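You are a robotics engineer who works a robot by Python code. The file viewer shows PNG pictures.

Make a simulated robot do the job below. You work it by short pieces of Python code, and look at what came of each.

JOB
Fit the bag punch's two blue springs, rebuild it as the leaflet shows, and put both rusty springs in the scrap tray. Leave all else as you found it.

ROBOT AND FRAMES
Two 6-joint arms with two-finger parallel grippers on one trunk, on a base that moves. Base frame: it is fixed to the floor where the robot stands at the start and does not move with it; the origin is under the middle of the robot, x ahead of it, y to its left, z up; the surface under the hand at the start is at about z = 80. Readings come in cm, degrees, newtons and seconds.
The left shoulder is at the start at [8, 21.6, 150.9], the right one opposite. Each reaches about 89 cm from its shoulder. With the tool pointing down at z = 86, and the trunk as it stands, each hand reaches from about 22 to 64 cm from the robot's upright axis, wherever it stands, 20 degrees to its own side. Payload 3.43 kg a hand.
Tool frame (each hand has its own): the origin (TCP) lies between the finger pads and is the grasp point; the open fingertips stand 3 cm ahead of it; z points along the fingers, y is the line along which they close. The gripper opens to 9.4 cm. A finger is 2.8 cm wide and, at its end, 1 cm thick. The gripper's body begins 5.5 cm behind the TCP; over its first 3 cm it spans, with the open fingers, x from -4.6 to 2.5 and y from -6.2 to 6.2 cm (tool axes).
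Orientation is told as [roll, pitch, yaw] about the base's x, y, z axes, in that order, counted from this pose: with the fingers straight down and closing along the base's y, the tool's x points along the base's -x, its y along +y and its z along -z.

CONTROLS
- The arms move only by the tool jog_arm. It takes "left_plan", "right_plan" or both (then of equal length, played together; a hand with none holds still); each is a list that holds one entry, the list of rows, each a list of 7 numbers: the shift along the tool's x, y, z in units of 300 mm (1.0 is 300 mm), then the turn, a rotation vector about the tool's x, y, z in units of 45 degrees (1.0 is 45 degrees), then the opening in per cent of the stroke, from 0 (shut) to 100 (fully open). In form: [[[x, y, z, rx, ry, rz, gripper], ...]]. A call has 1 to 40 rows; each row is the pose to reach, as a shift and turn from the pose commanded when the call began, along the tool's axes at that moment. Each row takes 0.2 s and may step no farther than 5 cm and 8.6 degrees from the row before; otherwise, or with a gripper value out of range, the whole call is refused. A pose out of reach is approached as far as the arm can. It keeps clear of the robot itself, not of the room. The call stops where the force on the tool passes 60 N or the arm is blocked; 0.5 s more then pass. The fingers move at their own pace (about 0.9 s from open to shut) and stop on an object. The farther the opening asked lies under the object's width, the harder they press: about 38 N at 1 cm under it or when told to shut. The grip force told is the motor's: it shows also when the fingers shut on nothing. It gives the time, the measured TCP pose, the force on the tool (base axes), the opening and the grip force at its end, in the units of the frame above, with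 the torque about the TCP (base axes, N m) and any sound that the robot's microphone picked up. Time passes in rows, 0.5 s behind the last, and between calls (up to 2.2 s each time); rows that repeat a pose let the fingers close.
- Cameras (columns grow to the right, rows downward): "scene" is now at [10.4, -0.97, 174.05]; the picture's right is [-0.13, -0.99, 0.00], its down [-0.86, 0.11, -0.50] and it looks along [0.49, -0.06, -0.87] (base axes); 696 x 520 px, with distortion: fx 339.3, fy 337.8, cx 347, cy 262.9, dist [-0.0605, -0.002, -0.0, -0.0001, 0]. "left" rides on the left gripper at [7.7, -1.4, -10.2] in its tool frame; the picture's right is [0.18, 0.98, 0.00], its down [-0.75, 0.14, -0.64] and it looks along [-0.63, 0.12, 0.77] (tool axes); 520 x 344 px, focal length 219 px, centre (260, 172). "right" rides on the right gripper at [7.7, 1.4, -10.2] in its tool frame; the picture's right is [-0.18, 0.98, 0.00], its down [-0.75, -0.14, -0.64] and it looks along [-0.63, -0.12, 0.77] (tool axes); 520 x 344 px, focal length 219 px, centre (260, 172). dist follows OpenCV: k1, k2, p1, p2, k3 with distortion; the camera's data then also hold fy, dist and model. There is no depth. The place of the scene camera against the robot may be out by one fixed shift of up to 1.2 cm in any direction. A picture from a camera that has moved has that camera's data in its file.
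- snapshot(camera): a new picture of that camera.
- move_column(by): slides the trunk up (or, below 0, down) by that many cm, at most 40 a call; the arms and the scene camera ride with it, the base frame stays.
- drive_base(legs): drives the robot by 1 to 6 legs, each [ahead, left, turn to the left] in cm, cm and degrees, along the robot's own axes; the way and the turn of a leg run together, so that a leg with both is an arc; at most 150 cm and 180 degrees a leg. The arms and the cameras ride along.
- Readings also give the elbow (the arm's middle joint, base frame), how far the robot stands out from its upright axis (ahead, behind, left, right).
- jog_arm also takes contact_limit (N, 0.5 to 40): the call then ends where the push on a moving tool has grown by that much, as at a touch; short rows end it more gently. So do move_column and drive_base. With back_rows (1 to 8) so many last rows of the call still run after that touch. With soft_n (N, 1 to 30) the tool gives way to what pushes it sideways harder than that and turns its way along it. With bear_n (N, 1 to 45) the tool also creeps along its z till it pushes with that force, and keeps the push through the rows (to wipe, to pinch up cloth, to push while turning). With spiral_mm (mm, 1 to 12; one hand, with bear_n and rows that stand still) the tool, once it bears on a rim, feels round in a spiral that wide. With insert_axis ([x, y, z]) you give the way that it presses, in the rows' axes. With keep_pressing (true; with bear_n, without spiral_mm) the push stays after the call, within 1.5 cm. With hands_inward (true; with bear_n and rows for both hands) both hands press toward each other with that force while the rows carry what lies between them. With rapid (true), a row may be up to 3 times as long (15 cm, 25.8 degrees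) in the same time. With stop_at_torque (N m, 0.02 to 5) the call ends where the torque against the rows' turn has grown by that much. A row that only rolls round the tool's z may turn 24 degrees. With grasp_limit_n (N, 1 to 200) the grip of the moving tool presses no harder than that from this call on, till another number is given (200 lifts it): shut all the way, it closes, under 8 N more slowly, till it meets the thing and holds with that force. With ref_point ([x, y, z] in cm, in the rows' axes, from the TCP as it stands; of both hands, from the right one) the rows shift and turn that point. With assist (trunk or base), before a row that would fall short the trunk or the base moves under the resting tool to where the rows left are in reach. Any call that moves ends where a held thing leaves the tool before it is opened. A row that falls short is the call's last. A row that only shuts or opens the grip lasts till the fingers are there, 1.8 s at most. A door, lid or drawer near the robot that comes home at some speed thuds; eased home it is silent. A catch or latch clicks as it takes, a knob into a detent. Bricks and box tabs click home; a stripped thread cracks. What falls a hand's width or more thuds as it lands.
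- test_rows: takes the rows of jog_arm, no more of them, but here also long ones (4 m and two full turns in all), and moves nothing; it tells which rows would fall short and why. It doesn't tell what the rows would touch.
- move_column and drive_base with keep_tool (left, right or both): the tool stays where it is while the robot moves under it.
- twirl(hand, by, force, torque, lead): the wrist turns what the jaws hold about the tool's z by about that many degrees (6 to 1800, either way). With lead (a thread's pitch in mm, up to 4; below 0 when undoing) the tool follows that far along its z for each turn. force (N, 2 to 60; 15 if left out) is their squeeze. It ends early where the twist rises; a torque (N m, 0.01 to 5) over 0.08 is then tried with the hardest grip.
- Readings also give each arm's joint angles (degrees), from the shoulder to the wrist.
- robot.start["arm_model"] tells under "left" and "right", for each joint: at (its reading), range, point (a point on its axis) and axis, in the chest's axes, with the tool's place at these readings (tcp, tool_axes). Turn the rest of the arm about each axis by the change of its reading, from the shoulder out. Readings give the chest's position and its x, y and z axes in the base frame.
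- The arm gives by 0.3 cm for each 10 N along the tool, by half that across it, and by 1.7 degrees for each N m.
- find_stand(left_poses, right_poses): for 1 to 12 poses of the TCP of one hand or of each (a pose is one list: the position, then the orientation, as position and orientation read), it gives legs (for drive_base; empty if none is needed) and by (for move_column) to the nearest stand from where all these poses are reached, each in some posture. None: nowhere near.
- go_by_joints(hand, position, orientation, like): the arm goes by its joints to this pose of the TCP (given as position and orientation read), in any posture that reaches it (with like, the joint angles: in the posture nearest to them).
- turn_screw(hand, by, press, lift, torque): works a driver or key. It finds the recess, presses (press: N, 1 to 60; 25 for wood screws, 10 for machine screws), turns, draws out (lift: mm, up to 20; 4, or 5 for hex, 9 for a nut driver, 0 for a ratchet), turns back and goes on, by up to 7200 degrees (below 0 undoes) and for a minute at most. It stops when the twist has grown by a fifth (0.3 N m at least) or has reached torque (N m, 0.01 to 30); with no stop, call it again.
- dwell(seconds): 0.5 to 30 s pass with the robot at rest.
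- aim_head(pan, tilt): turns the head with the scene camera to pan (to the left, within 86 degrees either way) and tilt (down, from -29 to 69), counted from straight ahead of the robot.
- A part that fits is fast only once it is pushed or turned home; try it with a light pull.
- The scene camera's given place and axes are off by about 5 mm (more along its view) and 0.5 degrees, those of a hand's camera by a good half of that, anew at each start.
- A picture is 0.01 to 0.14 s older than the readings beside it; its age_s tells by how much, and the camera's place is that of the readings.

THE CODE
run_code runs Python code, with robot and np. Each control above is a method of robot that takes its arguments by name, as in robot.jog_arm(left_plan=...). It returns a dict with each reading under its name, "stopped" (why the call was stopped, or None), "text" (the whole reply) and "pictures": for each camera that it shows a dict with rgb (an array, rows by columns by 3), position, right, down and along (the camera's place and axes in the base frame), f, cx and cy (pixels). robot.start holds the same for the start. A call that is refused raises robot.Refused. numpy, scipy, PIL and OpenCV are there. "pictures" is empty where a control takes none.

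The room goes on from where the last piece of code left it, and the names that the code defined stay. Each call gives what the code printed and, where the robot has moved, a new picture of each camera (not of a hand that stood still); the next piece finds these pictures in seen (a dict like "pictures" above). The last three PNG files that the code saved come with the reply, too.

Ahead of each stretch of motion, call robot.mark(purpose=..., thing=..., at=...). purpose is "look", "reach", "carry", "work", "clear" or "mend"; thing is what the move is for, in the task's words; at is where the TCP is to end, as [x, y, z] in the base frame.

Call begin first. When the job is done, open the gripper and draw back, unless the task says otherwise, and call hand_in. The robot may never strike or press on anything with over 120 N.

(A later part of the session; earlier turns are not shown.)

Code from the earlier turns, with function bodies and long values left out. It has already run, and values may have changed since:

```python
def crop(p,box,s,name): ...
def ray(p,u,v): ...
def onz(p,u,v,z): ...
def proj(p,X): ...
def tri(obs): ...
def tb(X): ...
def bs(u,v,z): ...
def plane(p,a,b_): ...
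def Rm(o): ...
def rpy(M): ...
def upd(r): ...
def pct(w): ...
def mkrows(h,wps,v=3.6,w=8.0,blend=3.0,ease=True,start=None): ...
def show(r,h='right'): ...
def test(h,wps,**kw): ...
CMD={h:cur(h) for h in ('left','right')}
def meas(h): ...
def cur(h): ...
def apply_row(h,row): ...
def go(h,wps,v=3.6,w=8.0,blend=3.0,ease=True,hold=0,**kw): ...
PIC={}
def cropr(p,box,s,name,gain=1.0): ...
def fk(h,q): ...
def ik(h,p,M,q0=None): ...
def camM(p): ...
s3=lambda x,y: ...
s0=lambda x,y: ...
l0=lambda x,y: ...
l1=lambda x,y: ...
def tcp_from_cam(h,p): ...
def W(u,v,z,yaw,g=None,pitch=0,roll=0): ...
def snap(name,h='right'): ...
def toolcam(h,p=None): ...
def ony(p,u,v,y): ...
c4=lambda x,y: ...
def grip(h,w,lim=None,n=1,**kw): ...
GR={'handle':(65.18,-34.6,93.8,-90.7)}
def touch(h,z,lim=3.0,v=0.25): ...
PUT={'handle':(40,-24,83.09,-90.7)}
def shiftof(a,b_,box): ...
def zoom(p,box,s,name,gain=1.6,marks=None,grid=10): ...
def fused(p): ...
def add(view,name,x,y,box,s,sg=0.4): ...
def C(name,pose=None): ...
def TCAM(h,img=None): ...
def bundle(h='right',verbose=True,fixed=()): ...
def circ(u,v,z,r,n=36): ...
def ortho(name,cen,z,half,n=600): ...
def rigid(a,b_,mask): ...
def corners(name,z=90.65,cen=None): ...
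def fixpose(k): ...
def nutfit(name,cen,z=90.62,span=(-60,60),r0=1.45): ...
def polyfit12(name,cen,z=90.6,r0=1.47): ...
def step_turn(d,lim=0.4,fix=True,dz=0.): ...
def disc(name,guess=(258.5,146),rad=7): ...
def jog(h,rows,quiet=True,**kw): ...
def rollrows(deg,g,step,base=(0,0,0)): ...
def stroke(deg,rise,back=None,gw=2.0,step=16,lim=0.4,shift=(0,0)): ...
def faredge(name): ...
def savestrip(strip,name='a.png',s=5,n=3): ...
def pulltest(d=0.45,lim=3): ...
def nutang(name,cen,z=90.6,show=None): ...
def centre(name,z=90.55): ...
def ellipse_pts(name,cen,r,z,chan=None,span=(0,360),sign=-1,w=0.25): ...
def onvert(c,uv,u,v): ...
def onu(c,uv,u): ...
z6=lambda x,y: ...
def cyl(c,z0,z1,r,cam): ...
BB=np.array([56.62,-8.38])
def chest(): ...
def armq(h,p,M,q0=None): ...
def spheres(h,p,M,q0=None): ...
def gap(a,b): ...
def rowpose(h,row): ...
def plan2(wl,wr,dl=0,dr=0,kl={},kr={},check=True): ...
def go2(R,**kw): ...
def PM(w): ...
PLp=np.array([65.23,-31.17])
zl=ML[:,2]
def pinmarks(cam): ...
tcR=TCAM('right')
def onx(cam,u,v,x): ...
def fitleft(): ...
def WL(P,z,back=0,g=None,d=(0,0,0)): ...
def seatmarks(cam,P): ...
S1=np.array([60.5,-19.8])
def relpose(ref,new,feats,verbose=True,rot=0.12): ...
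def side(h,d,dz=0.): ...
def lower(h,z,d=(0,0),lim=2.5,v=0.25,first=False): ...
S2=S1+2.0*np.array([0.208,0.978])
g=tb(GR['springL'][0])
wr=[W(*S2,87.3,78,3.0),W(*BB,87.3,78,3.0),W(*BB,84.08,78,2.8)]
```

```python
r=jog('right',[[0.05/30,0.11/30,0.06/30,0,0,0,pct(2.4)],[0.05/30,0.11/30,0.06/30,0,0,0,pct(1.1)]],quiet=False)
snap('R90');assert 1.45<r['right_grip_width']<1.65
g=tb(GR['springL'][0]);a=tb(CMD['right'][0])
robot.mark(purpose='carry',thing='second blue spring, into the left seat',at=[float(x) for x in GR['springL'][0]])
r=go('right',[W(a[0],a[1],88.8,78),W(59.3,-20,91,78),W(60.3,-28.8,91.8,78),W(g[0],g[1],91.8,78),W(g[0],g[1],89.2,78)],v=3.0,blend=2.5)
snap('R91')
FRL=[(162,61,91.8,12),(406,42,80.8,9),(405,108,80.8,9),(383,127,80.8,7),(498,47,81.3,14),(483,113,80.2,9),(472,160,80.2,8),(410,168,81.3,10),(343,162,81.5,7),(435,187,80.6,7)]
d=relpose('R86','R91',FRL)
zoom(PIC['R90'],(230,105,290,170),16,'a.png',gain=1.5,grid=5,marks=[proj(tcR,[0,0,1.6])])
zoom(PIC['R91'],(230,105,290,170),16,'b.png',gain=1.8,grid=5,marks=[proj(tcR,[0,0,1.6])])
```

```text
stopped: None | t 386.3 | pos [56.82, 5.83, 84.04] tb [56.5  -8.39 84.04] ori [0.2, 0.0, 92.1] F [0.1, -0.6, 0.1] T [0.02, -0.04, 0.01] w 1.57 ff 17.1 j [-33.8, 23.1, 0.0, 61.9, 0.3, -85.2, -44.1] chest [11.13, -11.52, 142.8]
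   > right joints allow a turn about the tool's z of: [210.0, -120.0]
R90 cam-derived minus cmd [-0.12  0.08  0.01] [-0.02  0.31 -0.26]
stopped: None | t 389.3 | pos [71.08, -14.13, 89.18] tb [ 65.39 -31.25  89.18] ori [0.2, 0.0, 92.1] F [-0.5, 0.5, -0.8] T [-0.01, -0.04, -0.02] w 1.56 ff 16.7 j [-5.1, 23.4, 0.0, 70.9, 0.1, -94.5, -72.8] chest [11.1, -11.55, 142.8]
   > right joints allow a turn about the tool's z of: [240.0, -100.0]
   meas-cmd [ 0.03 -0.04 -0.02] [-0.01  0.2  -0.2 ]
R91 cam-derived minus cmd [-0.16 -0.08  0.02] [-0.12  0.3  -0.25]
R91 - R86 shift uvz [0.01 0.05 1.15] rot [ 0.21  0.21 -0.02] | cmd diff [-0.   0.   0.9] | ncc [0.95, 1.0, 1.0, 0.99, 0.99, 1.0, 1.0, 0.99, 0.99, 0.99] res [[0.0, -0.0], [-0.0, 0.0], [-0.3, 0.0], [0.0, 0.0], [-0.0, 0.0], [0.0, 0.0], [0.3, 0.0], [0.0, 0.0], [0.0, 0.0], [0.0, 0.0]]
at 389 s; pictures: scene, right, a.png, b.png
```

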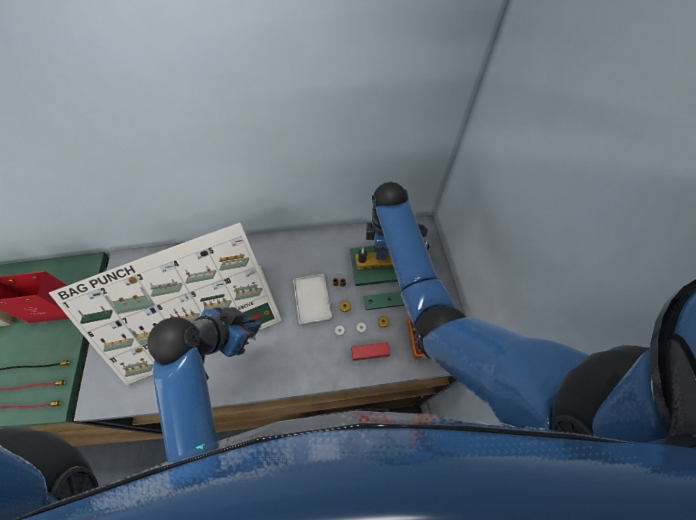

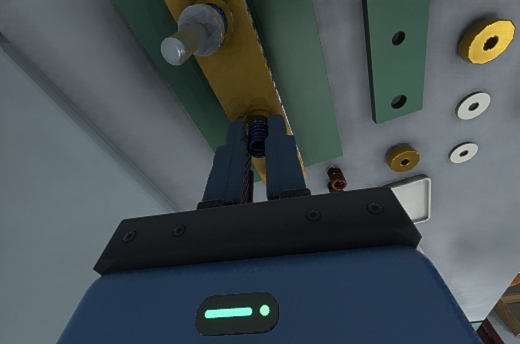

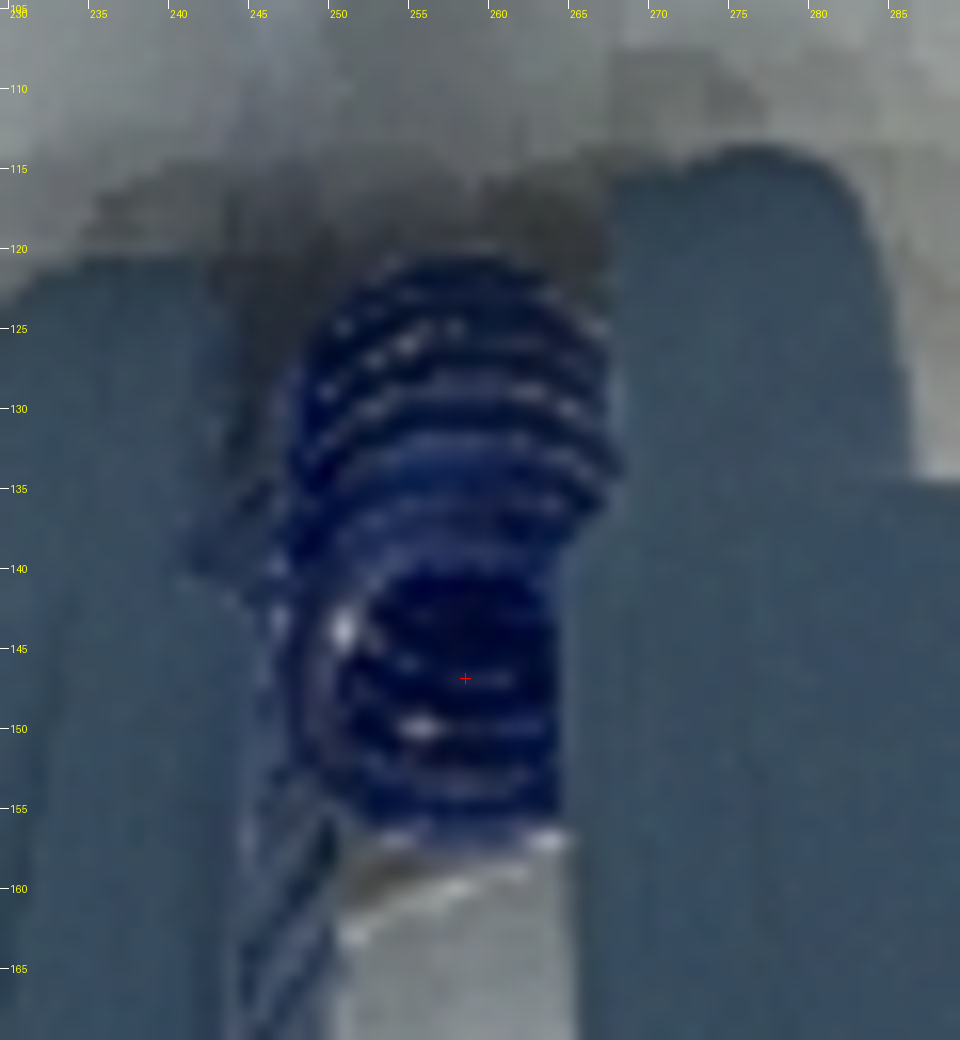

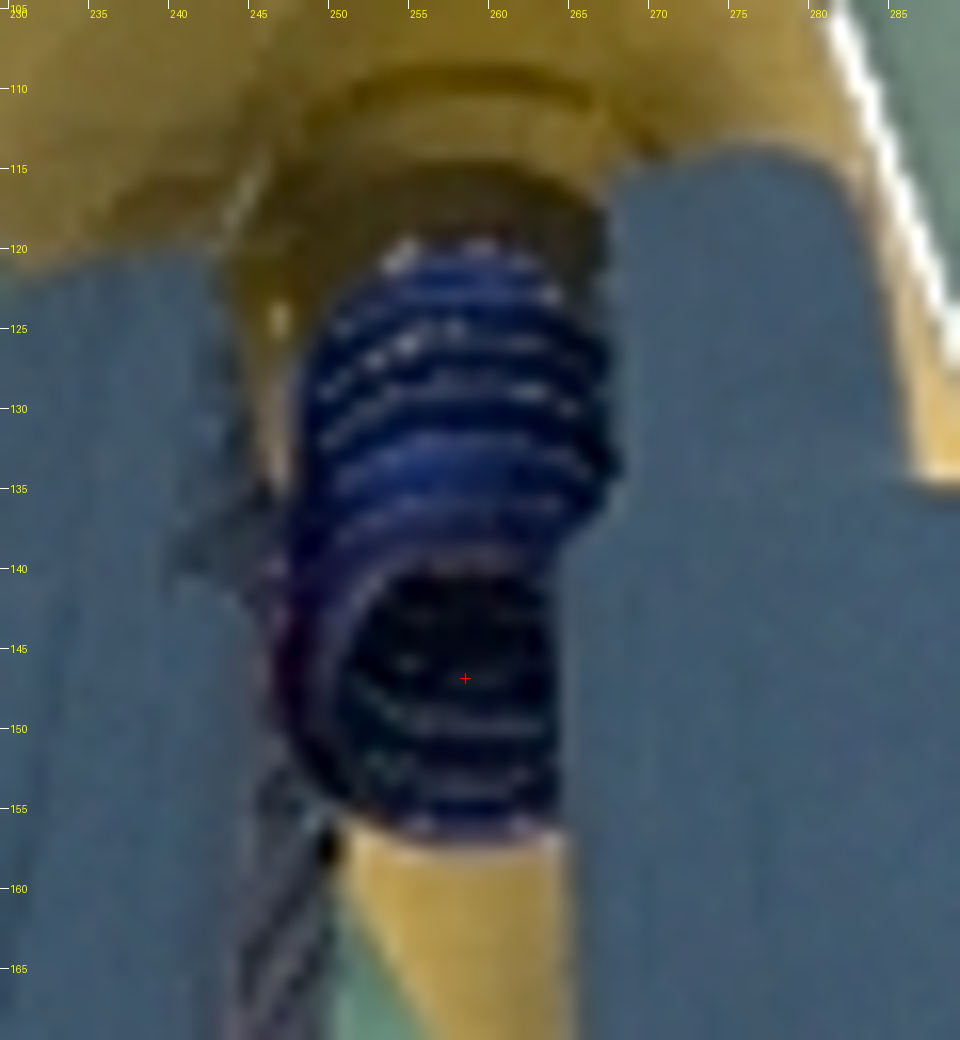

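```python
r=lower('right',87.85,lim=2.5)
snap('R92');d=relpose('R86','R92',FRL)
zoom(PIC['R92'],(200,85,320,185),10,'a.png',gain=1.8,grid=10)
```

```text
stopped: stopped in row 6 (right hand): the force on the tool changed | t 391.1 tb [ 65.31 -31.16  88.3 ] F [-0.5, -0.2, 1.6] T [0.02, -0.05, 0.01] w 1.56 cmd [ 65.37 -31.2   88.26] []
R92 cam-derived minus cmd [-0.23 -0.03 -0.14] [-0.07  0.35 -0.18]
R92 - R86 shift uvz [-0.01  0.07  0.14] rot [ 0.26  0.22 -0.04] | cmd diff [-0.    0.   -0.04] | ncc [0.96, 1.0, 0.99, 1.0, 1.0, 1.0, 1.0, 0.97, 0.99, 0.98] res [[0.0, -0.0], [-0.0, 0.0], [-0.0, -0.0], [-0.0, -0.0], [-0.1, 0.0], [0.2, -0.0], [0.2, -0.0], [-0.1, -0.0], [-0.0, 0.0], [-0.1, 0.2]]
at 391 s; pictures: scene, right, a.png
```

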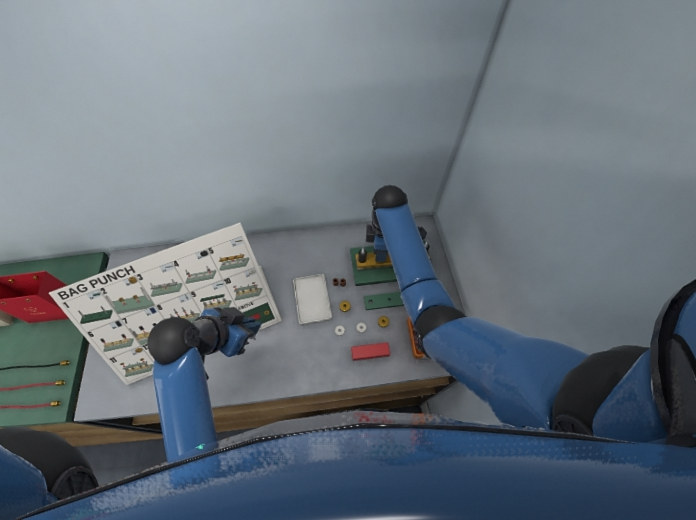

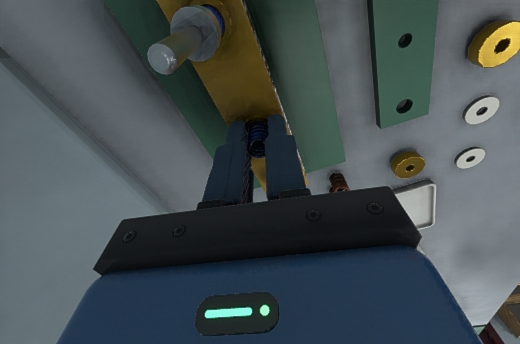

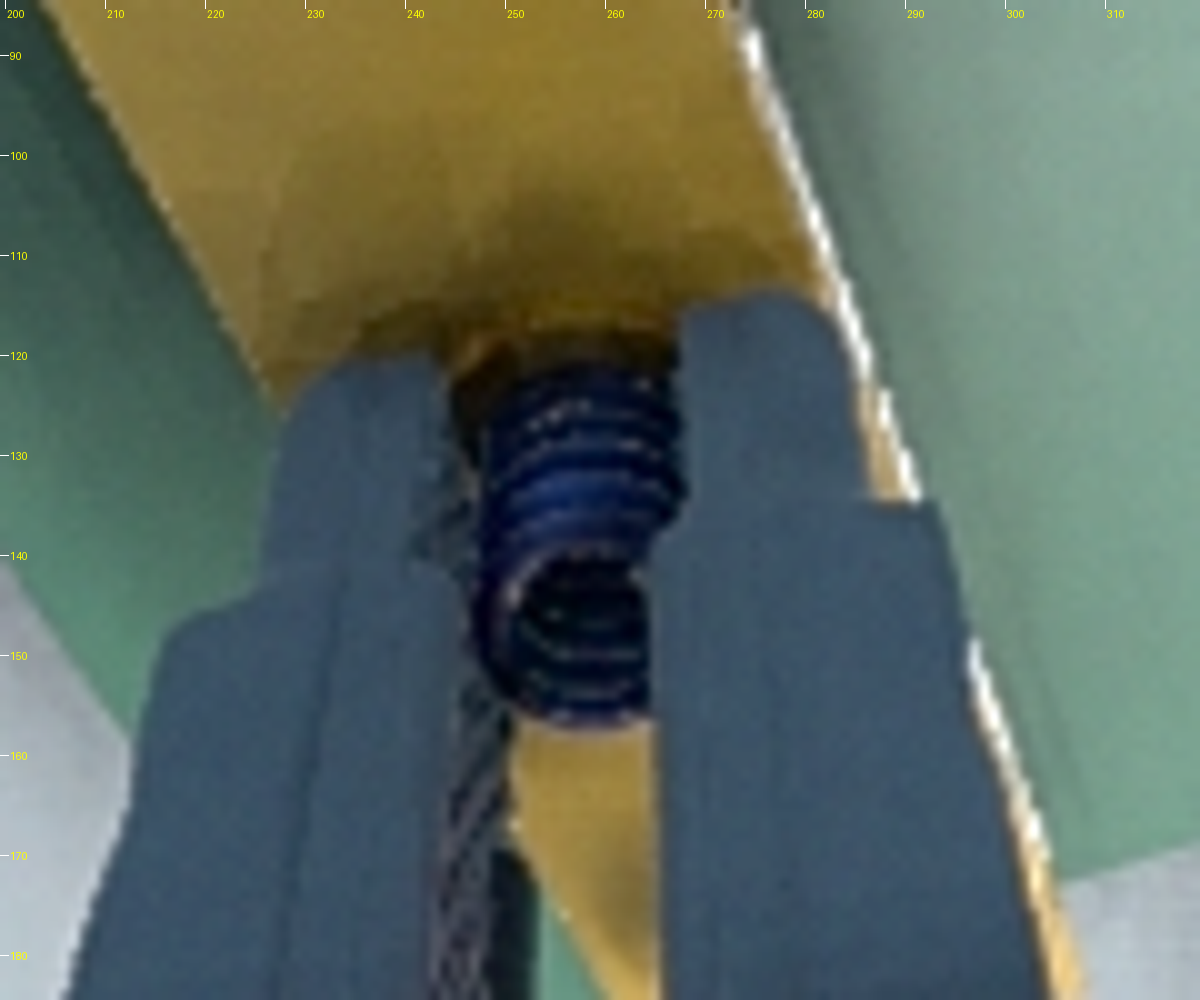

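```python
robot.mark(purpose='clear',thing='second blue spring',at=[float(a) for a in bs(45.5,-38,93)])
jog('right',[[0,0,0,0,0,0,pct(2.8)]])
snap('R93')
a=tb(CMD['right'][0]);pa=GR['punchL'][0]
wait=W(45.5,-38.5,93,18,5.0,pitch=-28)
print(proj(C(dict(hand='right',rgb=None),PM(wait)),[bs(*PLp,86.6),bs(*PLp,90)]))
wr=[W(a[0],a[1],94.5,78,3.2),W(55,-34.5,95,45,4.0,pitch=-14),wait]
wl=[WL((53,-20),99.5),(pa+[0,0,7.3],None,None),(pa+[0,0,4.3],None,None)]
R=plan2(wl,wr,dl=2,kl=dict(blend=8,v=3.4),kr=dict(blend=3,v=3.2))
zoom(PIC['R93'],(200,85,320,185),10,'a.png',gain=1.8,grid=10)
```

```text
R93 cam-derived minus cmd [-0.21 -0.02 -0.18] [-0.07  0.35 -0.18]
[[283.48 177.96]
 [286.33 198.76]]
rows {'left': 17, 'right': 12} gap [26.7, 26.9, 25.9, 23.6, 21.0, 17.8, 14.8, 11.9, 10.1, 9.7, 9.5, 9.4, 9.7, 10.8, 11.1, 10.8, 10.7] wall 5.2 ikerr 0.0 q [-38.  29.   0.  69.   2. -69.  -5.] [ 16. -23.   0. 125.  16. -79. -34.]
at 392 s; pictures: scene, right, a.png
```

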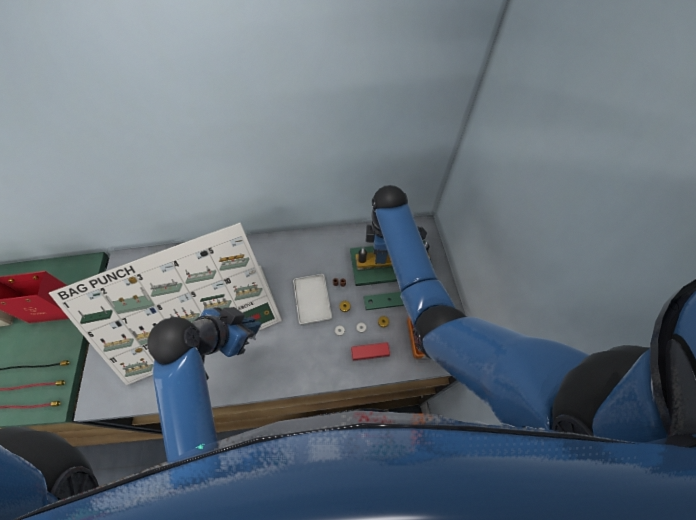

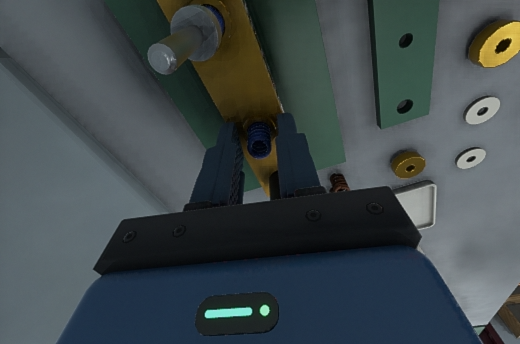

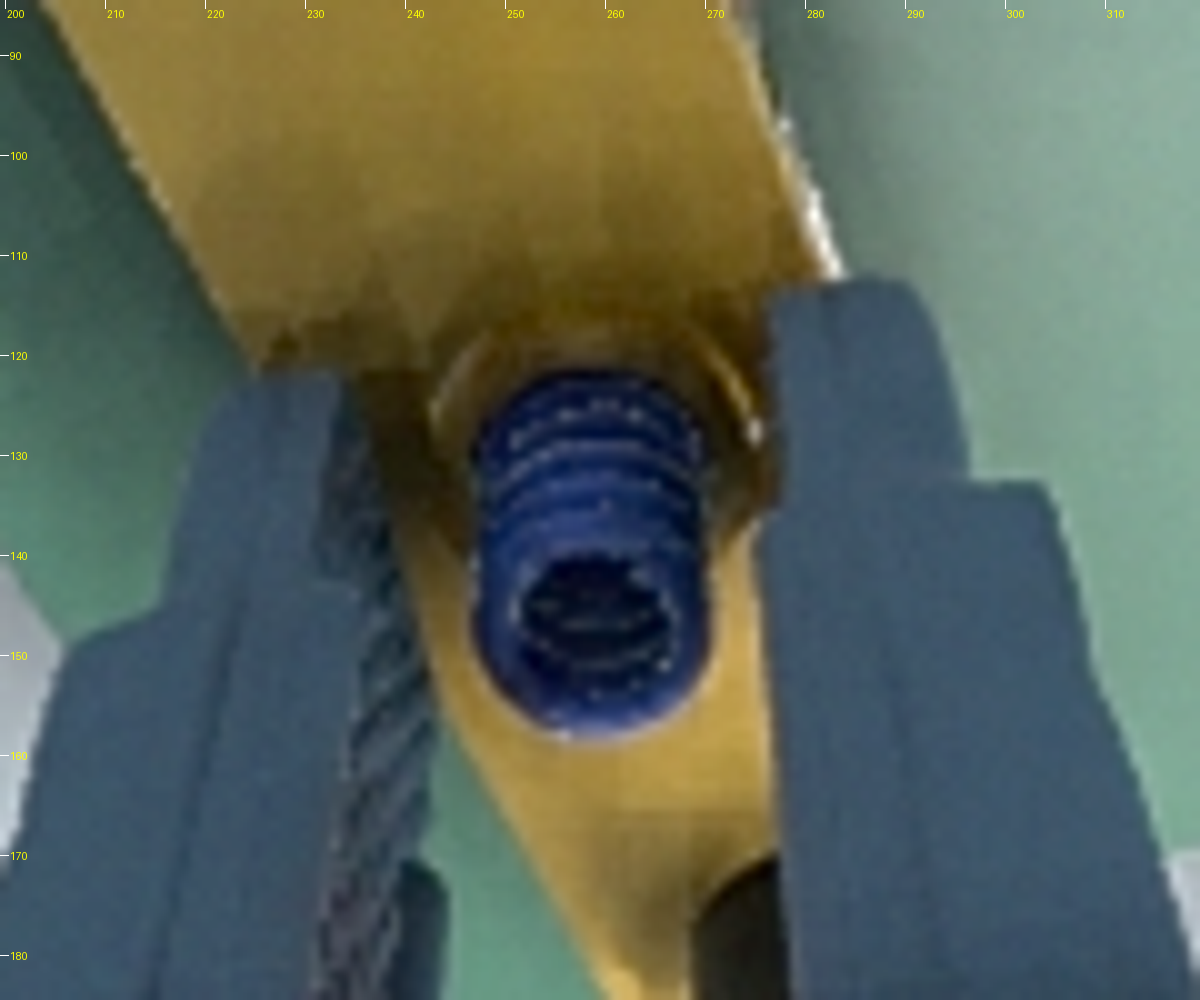

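```python
robot.mark(purpose='carry',thing='left punch, back through the blue spring',at=[float(a) for a in GR['punchL'][0]])
r=go2(R)
snap('L94','left');snap('R94')
FL3=[(191,177,91.7,7),(200,129,87.7,11),(153,166,90.4,8),(143,103,84.3,8),(103,56,81.5,8),(408,58,81.5,8),(364,125,90.4,10),(363,83,87.9,16),(204,99,84.5,10)]
d=relpose('L83','L94',FL3);d=relpose('L83','L84',FL3)
FL4=[(201,120,91.7,8),(210,80,87.7,11),(168,120,90.4,8),(158,64,84.3,8),(121,19,81.5,8),(358,47,90.4,10),(213,53,84.5,10),(221,86,81.5,6)]
d=relpose('L84','L94',FL4)
zoom(PIC['L94'],(230,0,330,130),8,'a.png',gain=1.3,grid=10)
zoom(PIC['R94'],(255,145,310,205),16,'b.png',gain=1.2,grid=5,marks=[proj(C('R94'),[bs(*PLp,z) for z in np.arange(83,91,.5)])])
```

```text
stopped: None | t 395.7 | pos [71.01, -14.3, 96.01] tb [ 65.28 -31.4   96.01] ori [0.2, -30.0, -27.7] F [0.2, -0.5, -0.6] T [-0.02, 0.03, -0.01] w 0.7 ff 38.3 j [-37.6, 28.8, 0.0, 69.4, 2.2, -68.3, -4.6] chest [11.12, -11.54, 142.8]
   > left joints allow a turn about the tool's z of: [160.0, -170.0]
   > right joints allow a turn about the tool's z of: [200.0, -130.0]
   meas-cmd [-0.15 -0.01 -0.19]
stopped: None | t 395.7 | pos [53.51, -26.02, 93.03] tb [ 45.43 -38.43  93.03] ori [-0.3, -27.9, 32.2] F [0.2, 0.8, 1.0] T [-0.04, 0.0, -0.01] w 5.0 ff 0.0 j [15.7, -22.7, 0.0, 125.0, 15.2, -78.8, -33.6] chest [11.12, -11.54, 142.8]
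   > left joints allow a turn about the tool's z of: [160.0, -170.0]
   > right joints allow a turn about the tool's z of: [200.0, -130.0]
   meas-cmd [-0.09  0.05  0.03]
L94 cam-derived minus cmd [-0.06 -0.02 -0.25] [0.06 0.04 0.1 ]
R94 cam-derived minus cmd [-0.07  0.12 -0.17] [-0.29  0.07 -0.09]
L94 - L83 shift uvz [-0.25 -0.03  4.47] rot [ 0.14 -0.07  0.04] | cmd diff [0.  0.  4.3] | ncc [0.85, 0.75, 0.87, 0.66, 0.99, 1.0, 0.93, 0.97, 0.73] res [[-0.0, 1.0], [0.1, -0.1], [-0.0, 0.5], [-0.3, 0.0], [1.0, -1.2], [-0.3, -0.5], [-0.0, 0.5], [-0.0, -0.7], [0.0, 0.0]]
L84 - L83 shift uvz [-0.08  0.03  5.24] rot [ 0.03  0.07 -0.03] | cmd diff [0. 0. 5.] | ncc [0.83, 0.68, 0.87, 0.59, 0.98, 1.0, 0.87, 0.96, 0.69] res [[-0.0, 0.2], [0.1, 0.0], [-0.1, 1.6], [-0.2, 0.0], [0.8, -0.5], [-0.1, -0.4], [-0.0, 0.6], [-0.0, -0.2], [0.0, 0.1]]
L94 - L84 shift uvz [-0.17 -0.07 -0.84] rot [ 0.23 -0.11  0.01] | cmd diff [ 0.   0.  -0.7] | ncc [0.97, 0.92, 0.98, 0.94, 1.0, 0.97, 0.9, 0.89] res [[0.0, 0.1], [0.0, 0.0], [-0.0, -0.2], [-0.5, 0.5], [-0.1, 0.0], [-0.1, 0.0], [0.3, -0.2], [0.5, -0.2]]
at 396 s; pictures: scene, right, left, a.png, b.png
```

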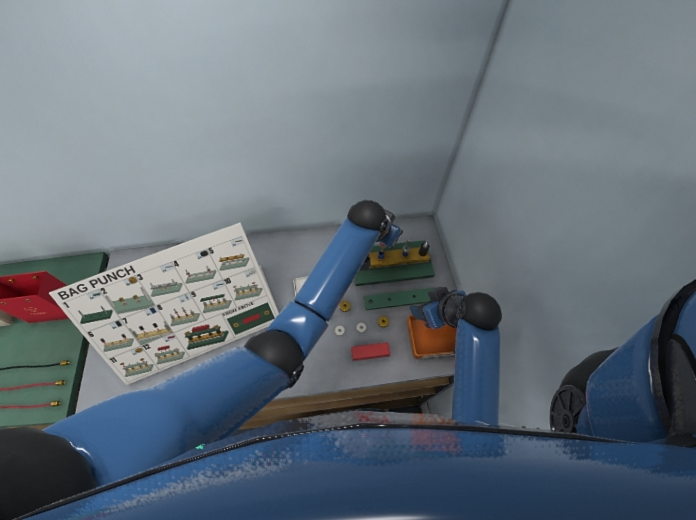

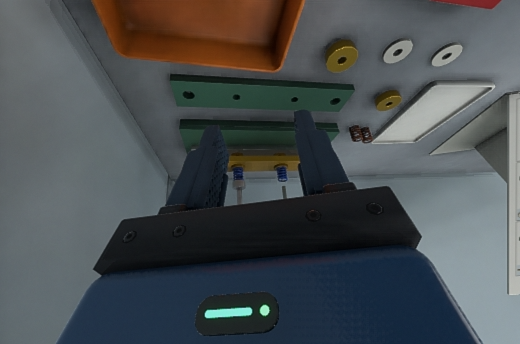

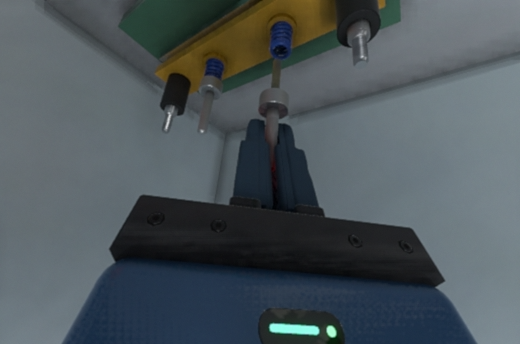

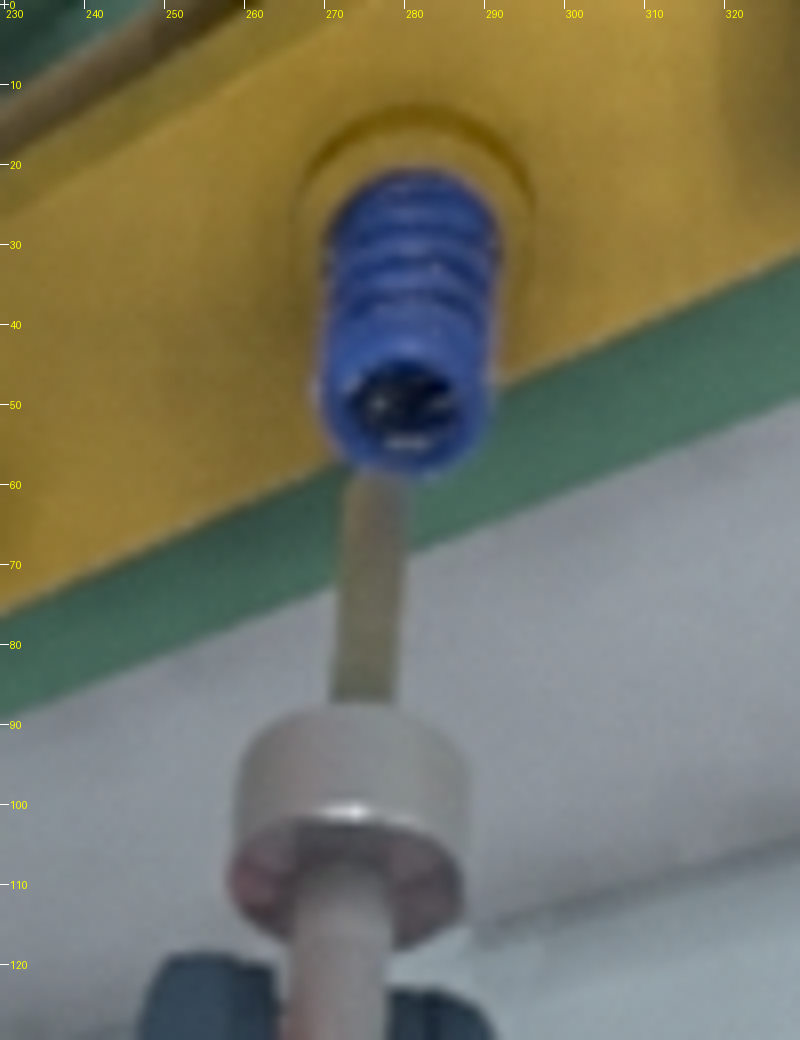

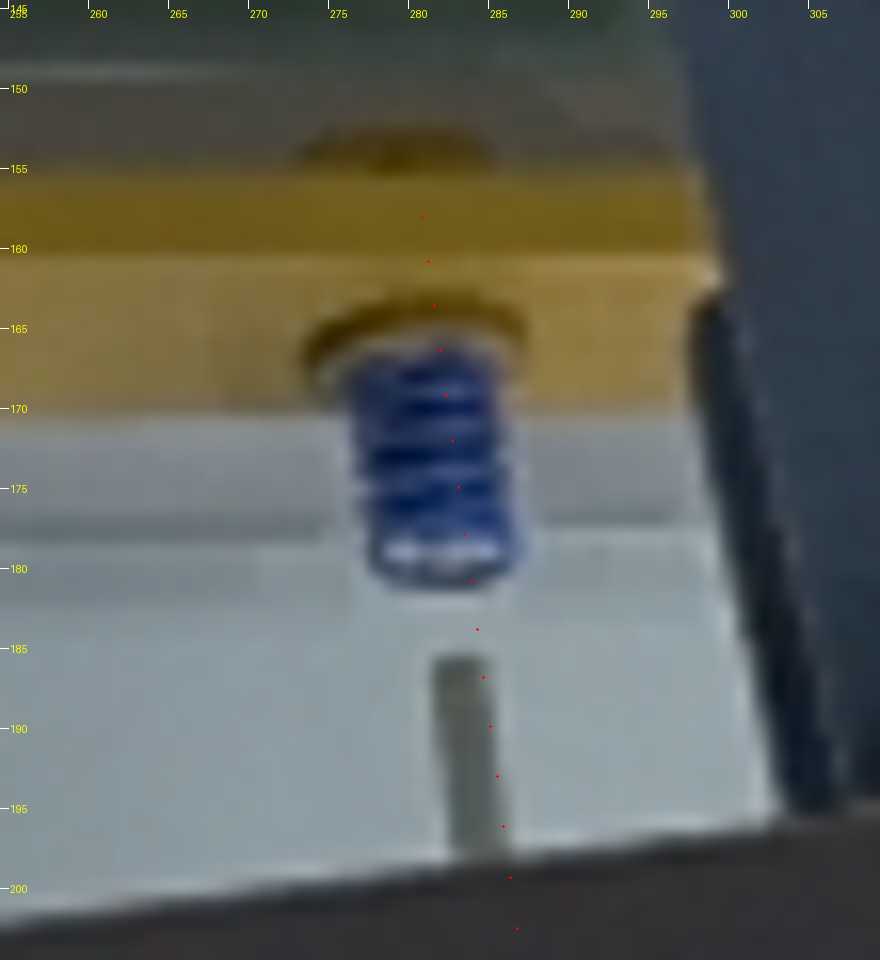

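```python
r=lower('left',91.45,(0.19,0.05),lim=7,v=0.36)
snap('L95','left');snap('R95')
d=relpose('L83','L95',FL3)
zoom(PIC['L95'],(150,40,350,220),6,'a.png',gain=1.3,grid=10)
zoom(PIC['R95'],(225,145,310,205),13,'b.png',gain=1.2,grid=5)
```

```text
stopped: stopped in row 14 (left hand): the force on the tool changed | t 399.3 tb [ 65.58 -31.39  91.76] F [0.6, 0.2, 0.0] T [-0.04, 0.02, -0.04] w 0.7 cmd [ 65.62 -31.38  91.78] []
L95 cam-derived minus cmd [-0.12 -0.15 -0.08] [-0.02  0.03  0.14]
R95 cam-derived minus cmd [-0.08  0.14 -0.15] [-0.29  0.07 -0.08]
L95 - L83 shift uvz [ 0.03 -0.05  0.01] rot [ 0.16 -0.14 -0.07] | cmd diff [ 0.19  0.05 -0.12] | ncc [0.99, 0.98, 0.97, 0.99, 1.0, 1.0, 0.99, 1.0, 0.94] res [[0.0, -0.0], [0.2, -0.0], [-0.2, 0.7], [0.0, -0.3], [-0.0, -0.0], [0.1, -0.1], [0.0, 0.0], [-0.2, 0.0], [0.3, -0.0]]
at 399 s; pictures: scene, left, a.png, b.png
```

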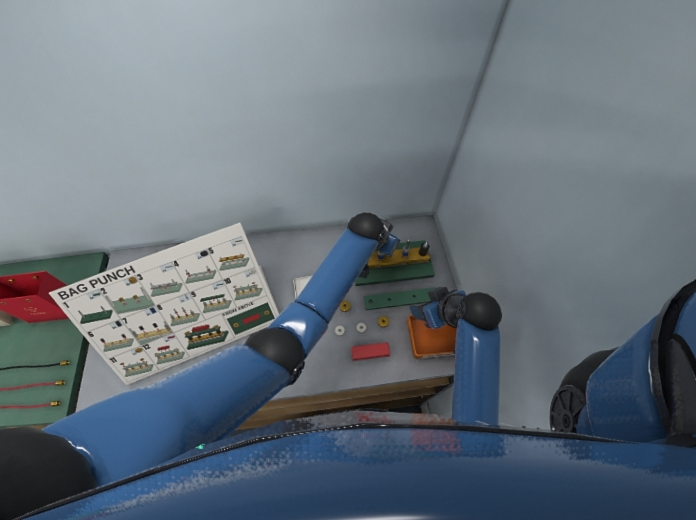

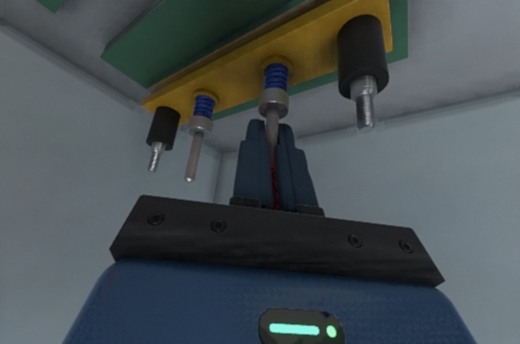

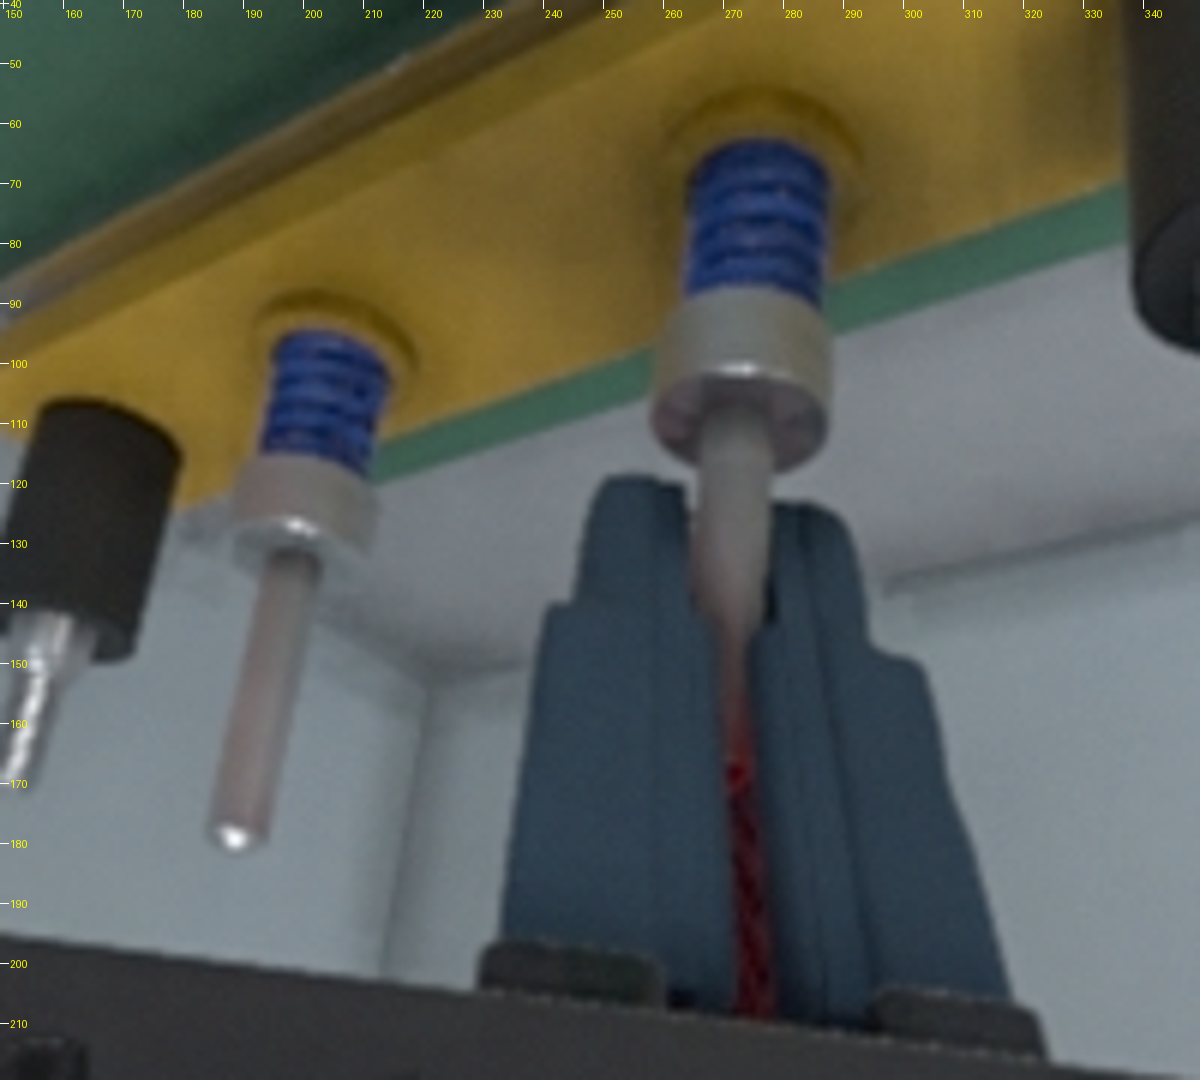

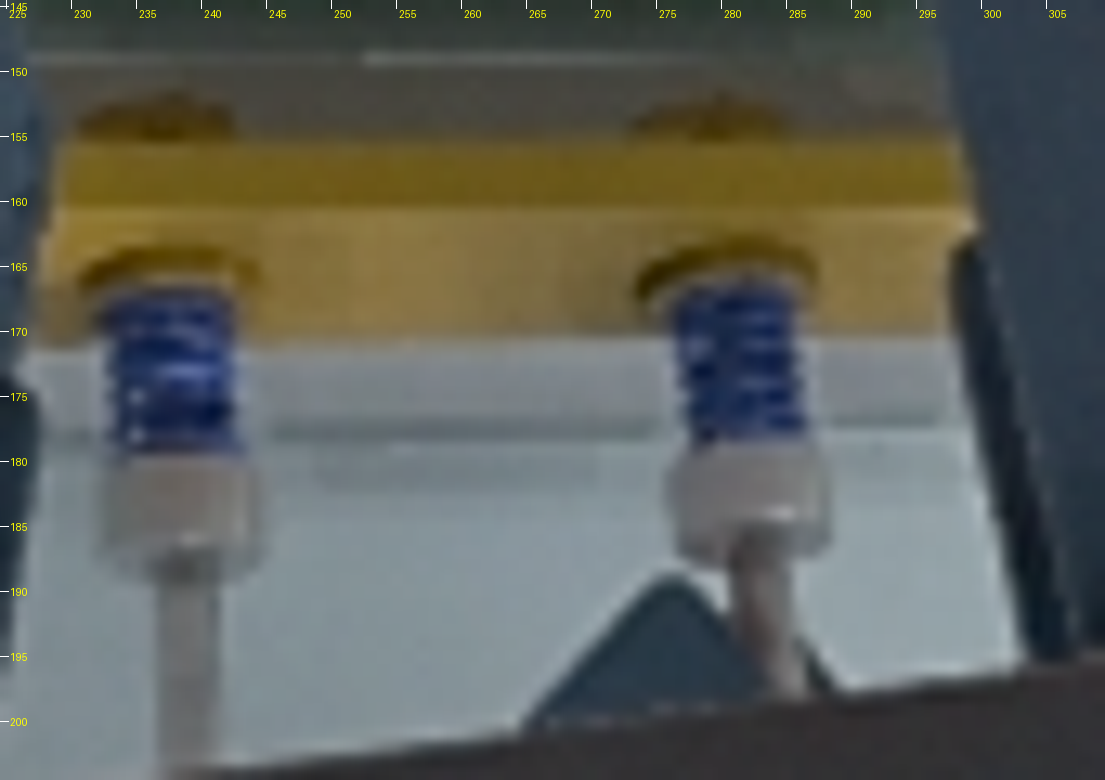

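```python
robot.mark(purpose='clear',thing='left punch',at=[float(a) for a in WL((42,7),99)[0]])
jog('left',[[0,0,0,0,0,0,pct(2.2)]])
snap('L96','left')
p0=CMD['left'][0]
wl=[(p0-7.5*zl,None,pct(3.0)),WL((52,-18),99.5,g=6),WL((42,7),99,g=9.4)]
wr=[W(53.8,-35.5,89.5,-90.8,5.8),W(53.8,-35.5,83.3,-90.8,5.4)]
R=plan2(wl,wr,dr=3,kl=dict(blend=5,v=3.6),kr=dict(blend=2.5,v=2.6))
print(robot.test_rows(left_plan=[R['left']],right_plan=[R['right']])['text'])
print(PUT,GR)
```

```text
L96 cam-derived minus cmd [-0.19 -0.07 -0.13] [-0.01  0.12  0.09]
rows {'left': 16, 'right': 21} gap [10.7, 10.5, 10.0, 9.0, 8.6, 8.7, 10.2, 12.4, 15.0, 16.5, 18.0, 20.1, 22.6, 25.6, 27.7, 29.0, 29.7, 30.1, 30.1, 30.2, 30.2] wall 5.2 ikerr 0.0 q [ 18. -23.   0. 136.  26. -96. -53.] [ -0.   4.   0.  87.   0. -91.  91.]
every row is in reach
{'handle': (40, -24, 83.09, -90.7), 'nutR': (47.5, -29, 83.12, np.float64(26.999999999999954)), 'nutL': (53.5, -19.5, 83.08, np.float64(119.60000000000002)), 'washerL': (47, -17, 83.12, 90), 'washerR': (47, -23, 83.12, 0), 'plate': (53.8, -35.5, np.float64(83.01749005410878), -90.8), 'rustR': (array([63.52, -4.24, 83.73]), array([[ 0.04, -1.  , -0.  ],
       [-1.  , -0.04, -0.  ],
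       [-0.  , -0.  , -1.  ]])), 'rustL': (array([63.44, -2.24, 83.5 ]), array([[ 0.04, -1.  , -0.  ],
       [-1.  , -0.04,  0.  ],
       [ 0.  , -0.  , -1.  ]]))} {'handle': (65.18, -34.6, 93.8, -90.7), 'nutR': (np.float64(65.0399345004174), np.float64(-43.56901093601121), 92.91, np.float64(26.999999999999954)), 'nutL': (np.float64(65.39620657627258), np.float64(-25.994964006825626), 93.07, np.float64(119.30000000000003)), 'washerL': (np.float64(65.4404812702132), np.float64(-25.689984788156917), np.float64(92.25266916357107), 90), 'washerR': (65.19, -43.52, 92.24, 0), 'plate': (65.28, -34.8, 91.25, -90.8), 'punchR': (array([ 72.92, -20.95,  91.82]), array([[-0.77,  0.46,  0.44],
       [ 0.4 ,  0.89, -0.23],
       [-0.5 ,  0.  , -0.87]])), 'springR': (array([ 72.71, -20.95,  88.3 ]), array([[ 0.04, -1.  ,  0.  ],
       [-1.  , -0.04,  0.  ],
       [-0.  , -0.  , -1.  ]])), 'punchL': (array([ 71.16, -14.29,  91.9 ]), array([[-0.77,  0.46,  0.44],
       [ 0.4 ,  0.89, -0.23],
       [-0.5 ,  0.  , -0.87]])), 'springL': (array([ 71.05, -14.09,  88.3 ]), array([[ 0.04, -1.  , -0.  ],
       [-1.  , -0.04,  0.  ],
       [-0.  ,  0.  , -1.  ]]))}
at 400 s; pictures: scene, left
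```

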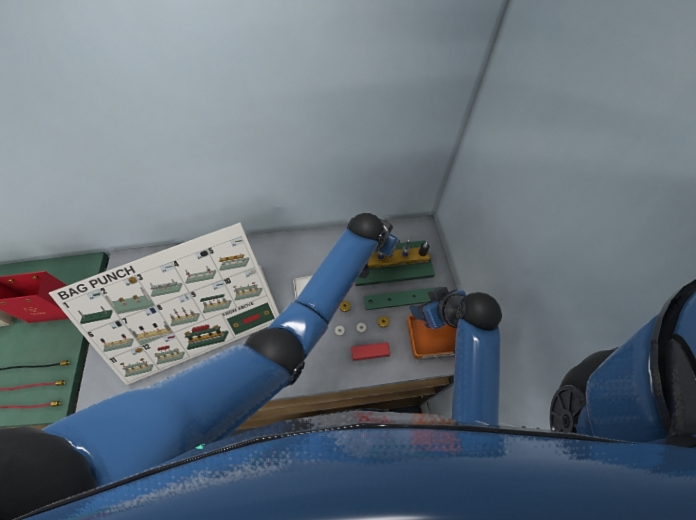

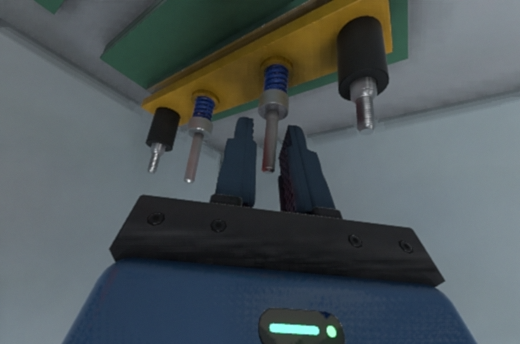

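```python
robot.mark(purpose='reach',thing='top plate (left hand draws back and parks)',at=[float(a) for a in bs(53.8,-35.5,83.3)])
r=go2(R)
snap('R97')
FP=[(246,89,80.85,12),(266,178,80.85,8),(116,60,81.3,16),(30,76,81.8,8),(178,160,82.4,8),(462,175,84.3,12),(445,232,84.3,9)]
d=relpose('R64','R97',FP)
```

```text
stopped: None | t 404.8 | pos [39.21, 17.09, 99.07] tb [42.22  6.88 99.07] ori [-0.1, -29.9, -27.7] F [-0.3, 0.6, -0.3] T [0.01, -0.01, 0.0] w 9.35 ff 0.0 j [18.1, -23.6, 0.0, 136.0, 25.8, -95.8, -53.6] chest [11.13, -11.54, 142.8]
   > left joints allow a turn about the tool's z of: [110.0, -220.0]
   > right joints allow a turn about the tool's z of: [80.0, -260.0]
   meas-cmd [-0.09 -0.01 -0.05]
stopped: None | t 404.8 | pos [60.87, -21.07, 83.26] tb [ 53.78 -35.45  83.26] ori [-0.3, -0.3, -76.3] F [-0.1, 0.8, 0.7] T [-0.01, -0.03, 0.0] w 5.39 ff 0.1 j [-0.3, 3.8, 0.0, 87.1, -0.4, -91.2, 90.9] chest [11.13, -11.54, 142.8]
   > left joints allow a turn about the tool's z of: [110.0, -220.0]
   > right joints allow a turn about the tool's z of: [80.0, -260.0]
   meas-cmd [-0.03  0.04 -0.04]
R97 cam-derived minus cmd [ 0.   -0.05  0.  ] [-0.39  0.14  0.15]
R97 - R64 shift uvz [0.08 0.01 0.26] rot [-0.36  0.19  0.12] | cmd diff [-0.   -0.    0.28] | ncc [0.99, 0.99, 0.98, 0.99, 0.95, 0.74, 1.0] res [[-0.2, -0.0], [-0.2, -0.0], [-0.2, -0.1], [0.2, -0.1], [1.3, 0.7], [0.3, -0.2], [0.0, -0.0]]
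at 405 s; pictures: scene, right, left
```

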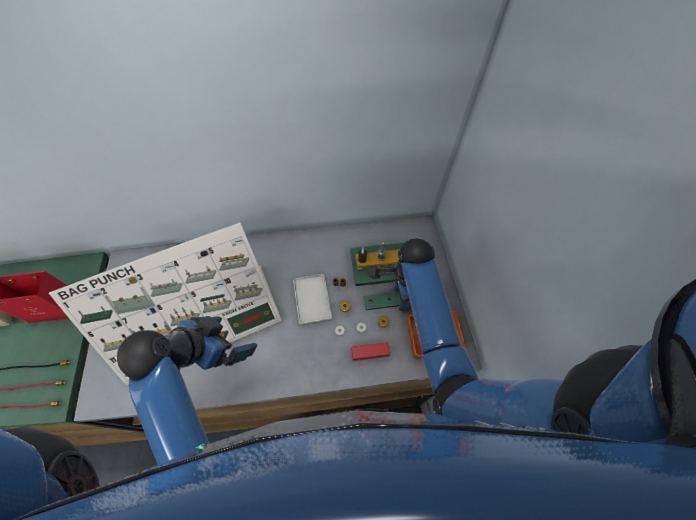

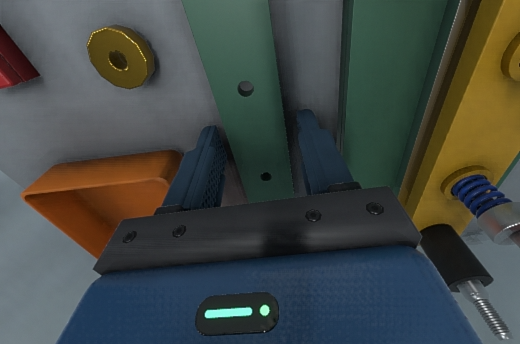

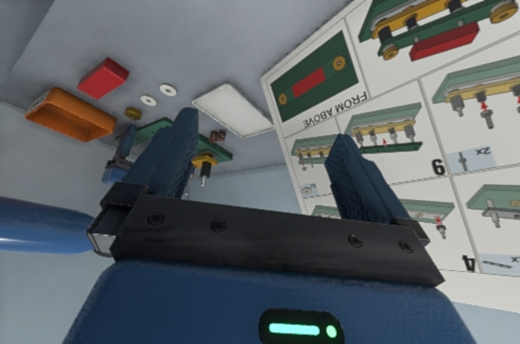

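```python
r=jog('right',[[0,-0.04/30,0.14/30,0,0,0,pct(4.6)],[0,-0.04/30,0.14/30,0,0,0,pct(3.35)]],quiet=False)
snap('R98');d=relpose('R63','R98',FP)
assert 3.8<r['right_grip_width']<4.1
a=tb(CMD['right'][0])
robot.mark(purpose='carry',thing='top plate, onto the studs and punches',at=[float(x) for x in bs(65.28,-34.8,91.4)])
r=go('right',[W(a[0],a[1],95,-90.8),W(60,-35.1,98,-90.8),W(65.28,-34.8,98,-90.8),W(65.28,-34.8,95.9,-90.8)],v=2.8,blend=3)
snap('R99')
FB=[(87,58,81.3,12),(36,66,81.8,8),(8,74,81.8,6),(122,117,82.4,9),(40,136,82.4,9),(163,181,82.4,8),(383,168,79.9,10),(314,60,81.5,9),(48,3,80.2,5)]
d=relpose('R62','R99',FB)
for b in[(225,70,268,110),(252,166,282,192),(255,0,290,30),(170,0,200,30)]:
    try: print(b,shiftof(PIC['R62'],PIC['R99'],b),shiftof(PIC['R63'],PIC['R98'],b))
    except Exception as e: print(b,'fail')
zoom(PIC['R99'],(170,0,340,210),5,'a.png',gain=1.4,grid=10)
zoom(PIC['R62'],(170,0,340,210),5,'b.png',gain=1.4,grid=10)
```

```text
stopped: None | t 405.5 | pos [60.8, -21.14, 83.23] tb [ 53.69 -35.5   83.23] ori [-0.2, -0.3, -76.3] F [0.1, 0.6, -0.3] T [0.0, -0.02, -0.03] w 3.94 ff 22.2 j [-0.3, 3.8, 0.0, 86.9, -0.4, -90.9, 90.9] chest [11.12, -11.54, 142.8]
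   > right joints allow a turn about the tool's z of: [80.0, -260.0]
R98 cam-derived minus cmd [ 0.03  0.09 -0.17] [-0.41  0.23  0.09]
R98 - R63 shift uvz [ 0.05 -0.    0.14] rot [-0.45  0.12  0.09] | cmd diff [-0.04  0.    0.14] | ncc [0.99, 0.99, 0.99, 0.99, 0.98, 0.77, 1.0] res [[-1.0, 0.3], [-0.5, 0.6], [-0.0, -0.2], [0.1, -0.2], [0.5, 0.1], [-0.0, -0.0], [0.3, -0.2]]
stopped: None | t 408.0 | pos [71.78, -17.47, 95.9] tb [ 65.24 -34.66  95.9 ] ori [-0.3, -0.3, -76.3] F [0.5, -0.4, -1.2] T [0.0, -0.02, -0.01] w 3.94 ff 22.2 j [-1.2, 23.7, 0.0, 82.3, -0.4, -106.3, 91.7] chest [11.12, -11.57, 142.8]
   > right joints allow a turn about the tool's z of: [80.0, -260.0]
   meas-cmd [-0.07  0.13  0.  ] [-0.36  0.22  0.2 ]
R99 cam-derived minus cmd [-0.02  0.16 -0.13] [-0.42  0.16  0.2 ]
R99 - R62 shift uvz [ 0.05  0.03 -0.21] rot [-0.3   0.13  0.01] | cmd diff [-0.  -0.  -0.3] | ncc [0.98, 0.99, 1.0, 0.99, 1.0, 0.99, 0.98, 0.95, 0.99] res [[-0.0, -0.3], [-0.0, -0.0], [-0.0, -0.0], [0.0, 0.2], [0.0, 0.0], [0.0, -0.3], [0.3, -0.1], [-0.2, 2.4], [-0.0, -0.0]]
(225, 70, 268, 110) [ 0.32 -1.13] [ 0.36 -1.3 ]
(252, 166, 282, 192) [-0.38 -2.  ] [-0.3  -2.05]
(255, 0, 290, 30) [0.62 1.68] [0.67 1.9 ]
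(170, 0, 200, 30) fail
at 408 s; pictures: scene, right, a.png, b.png
```

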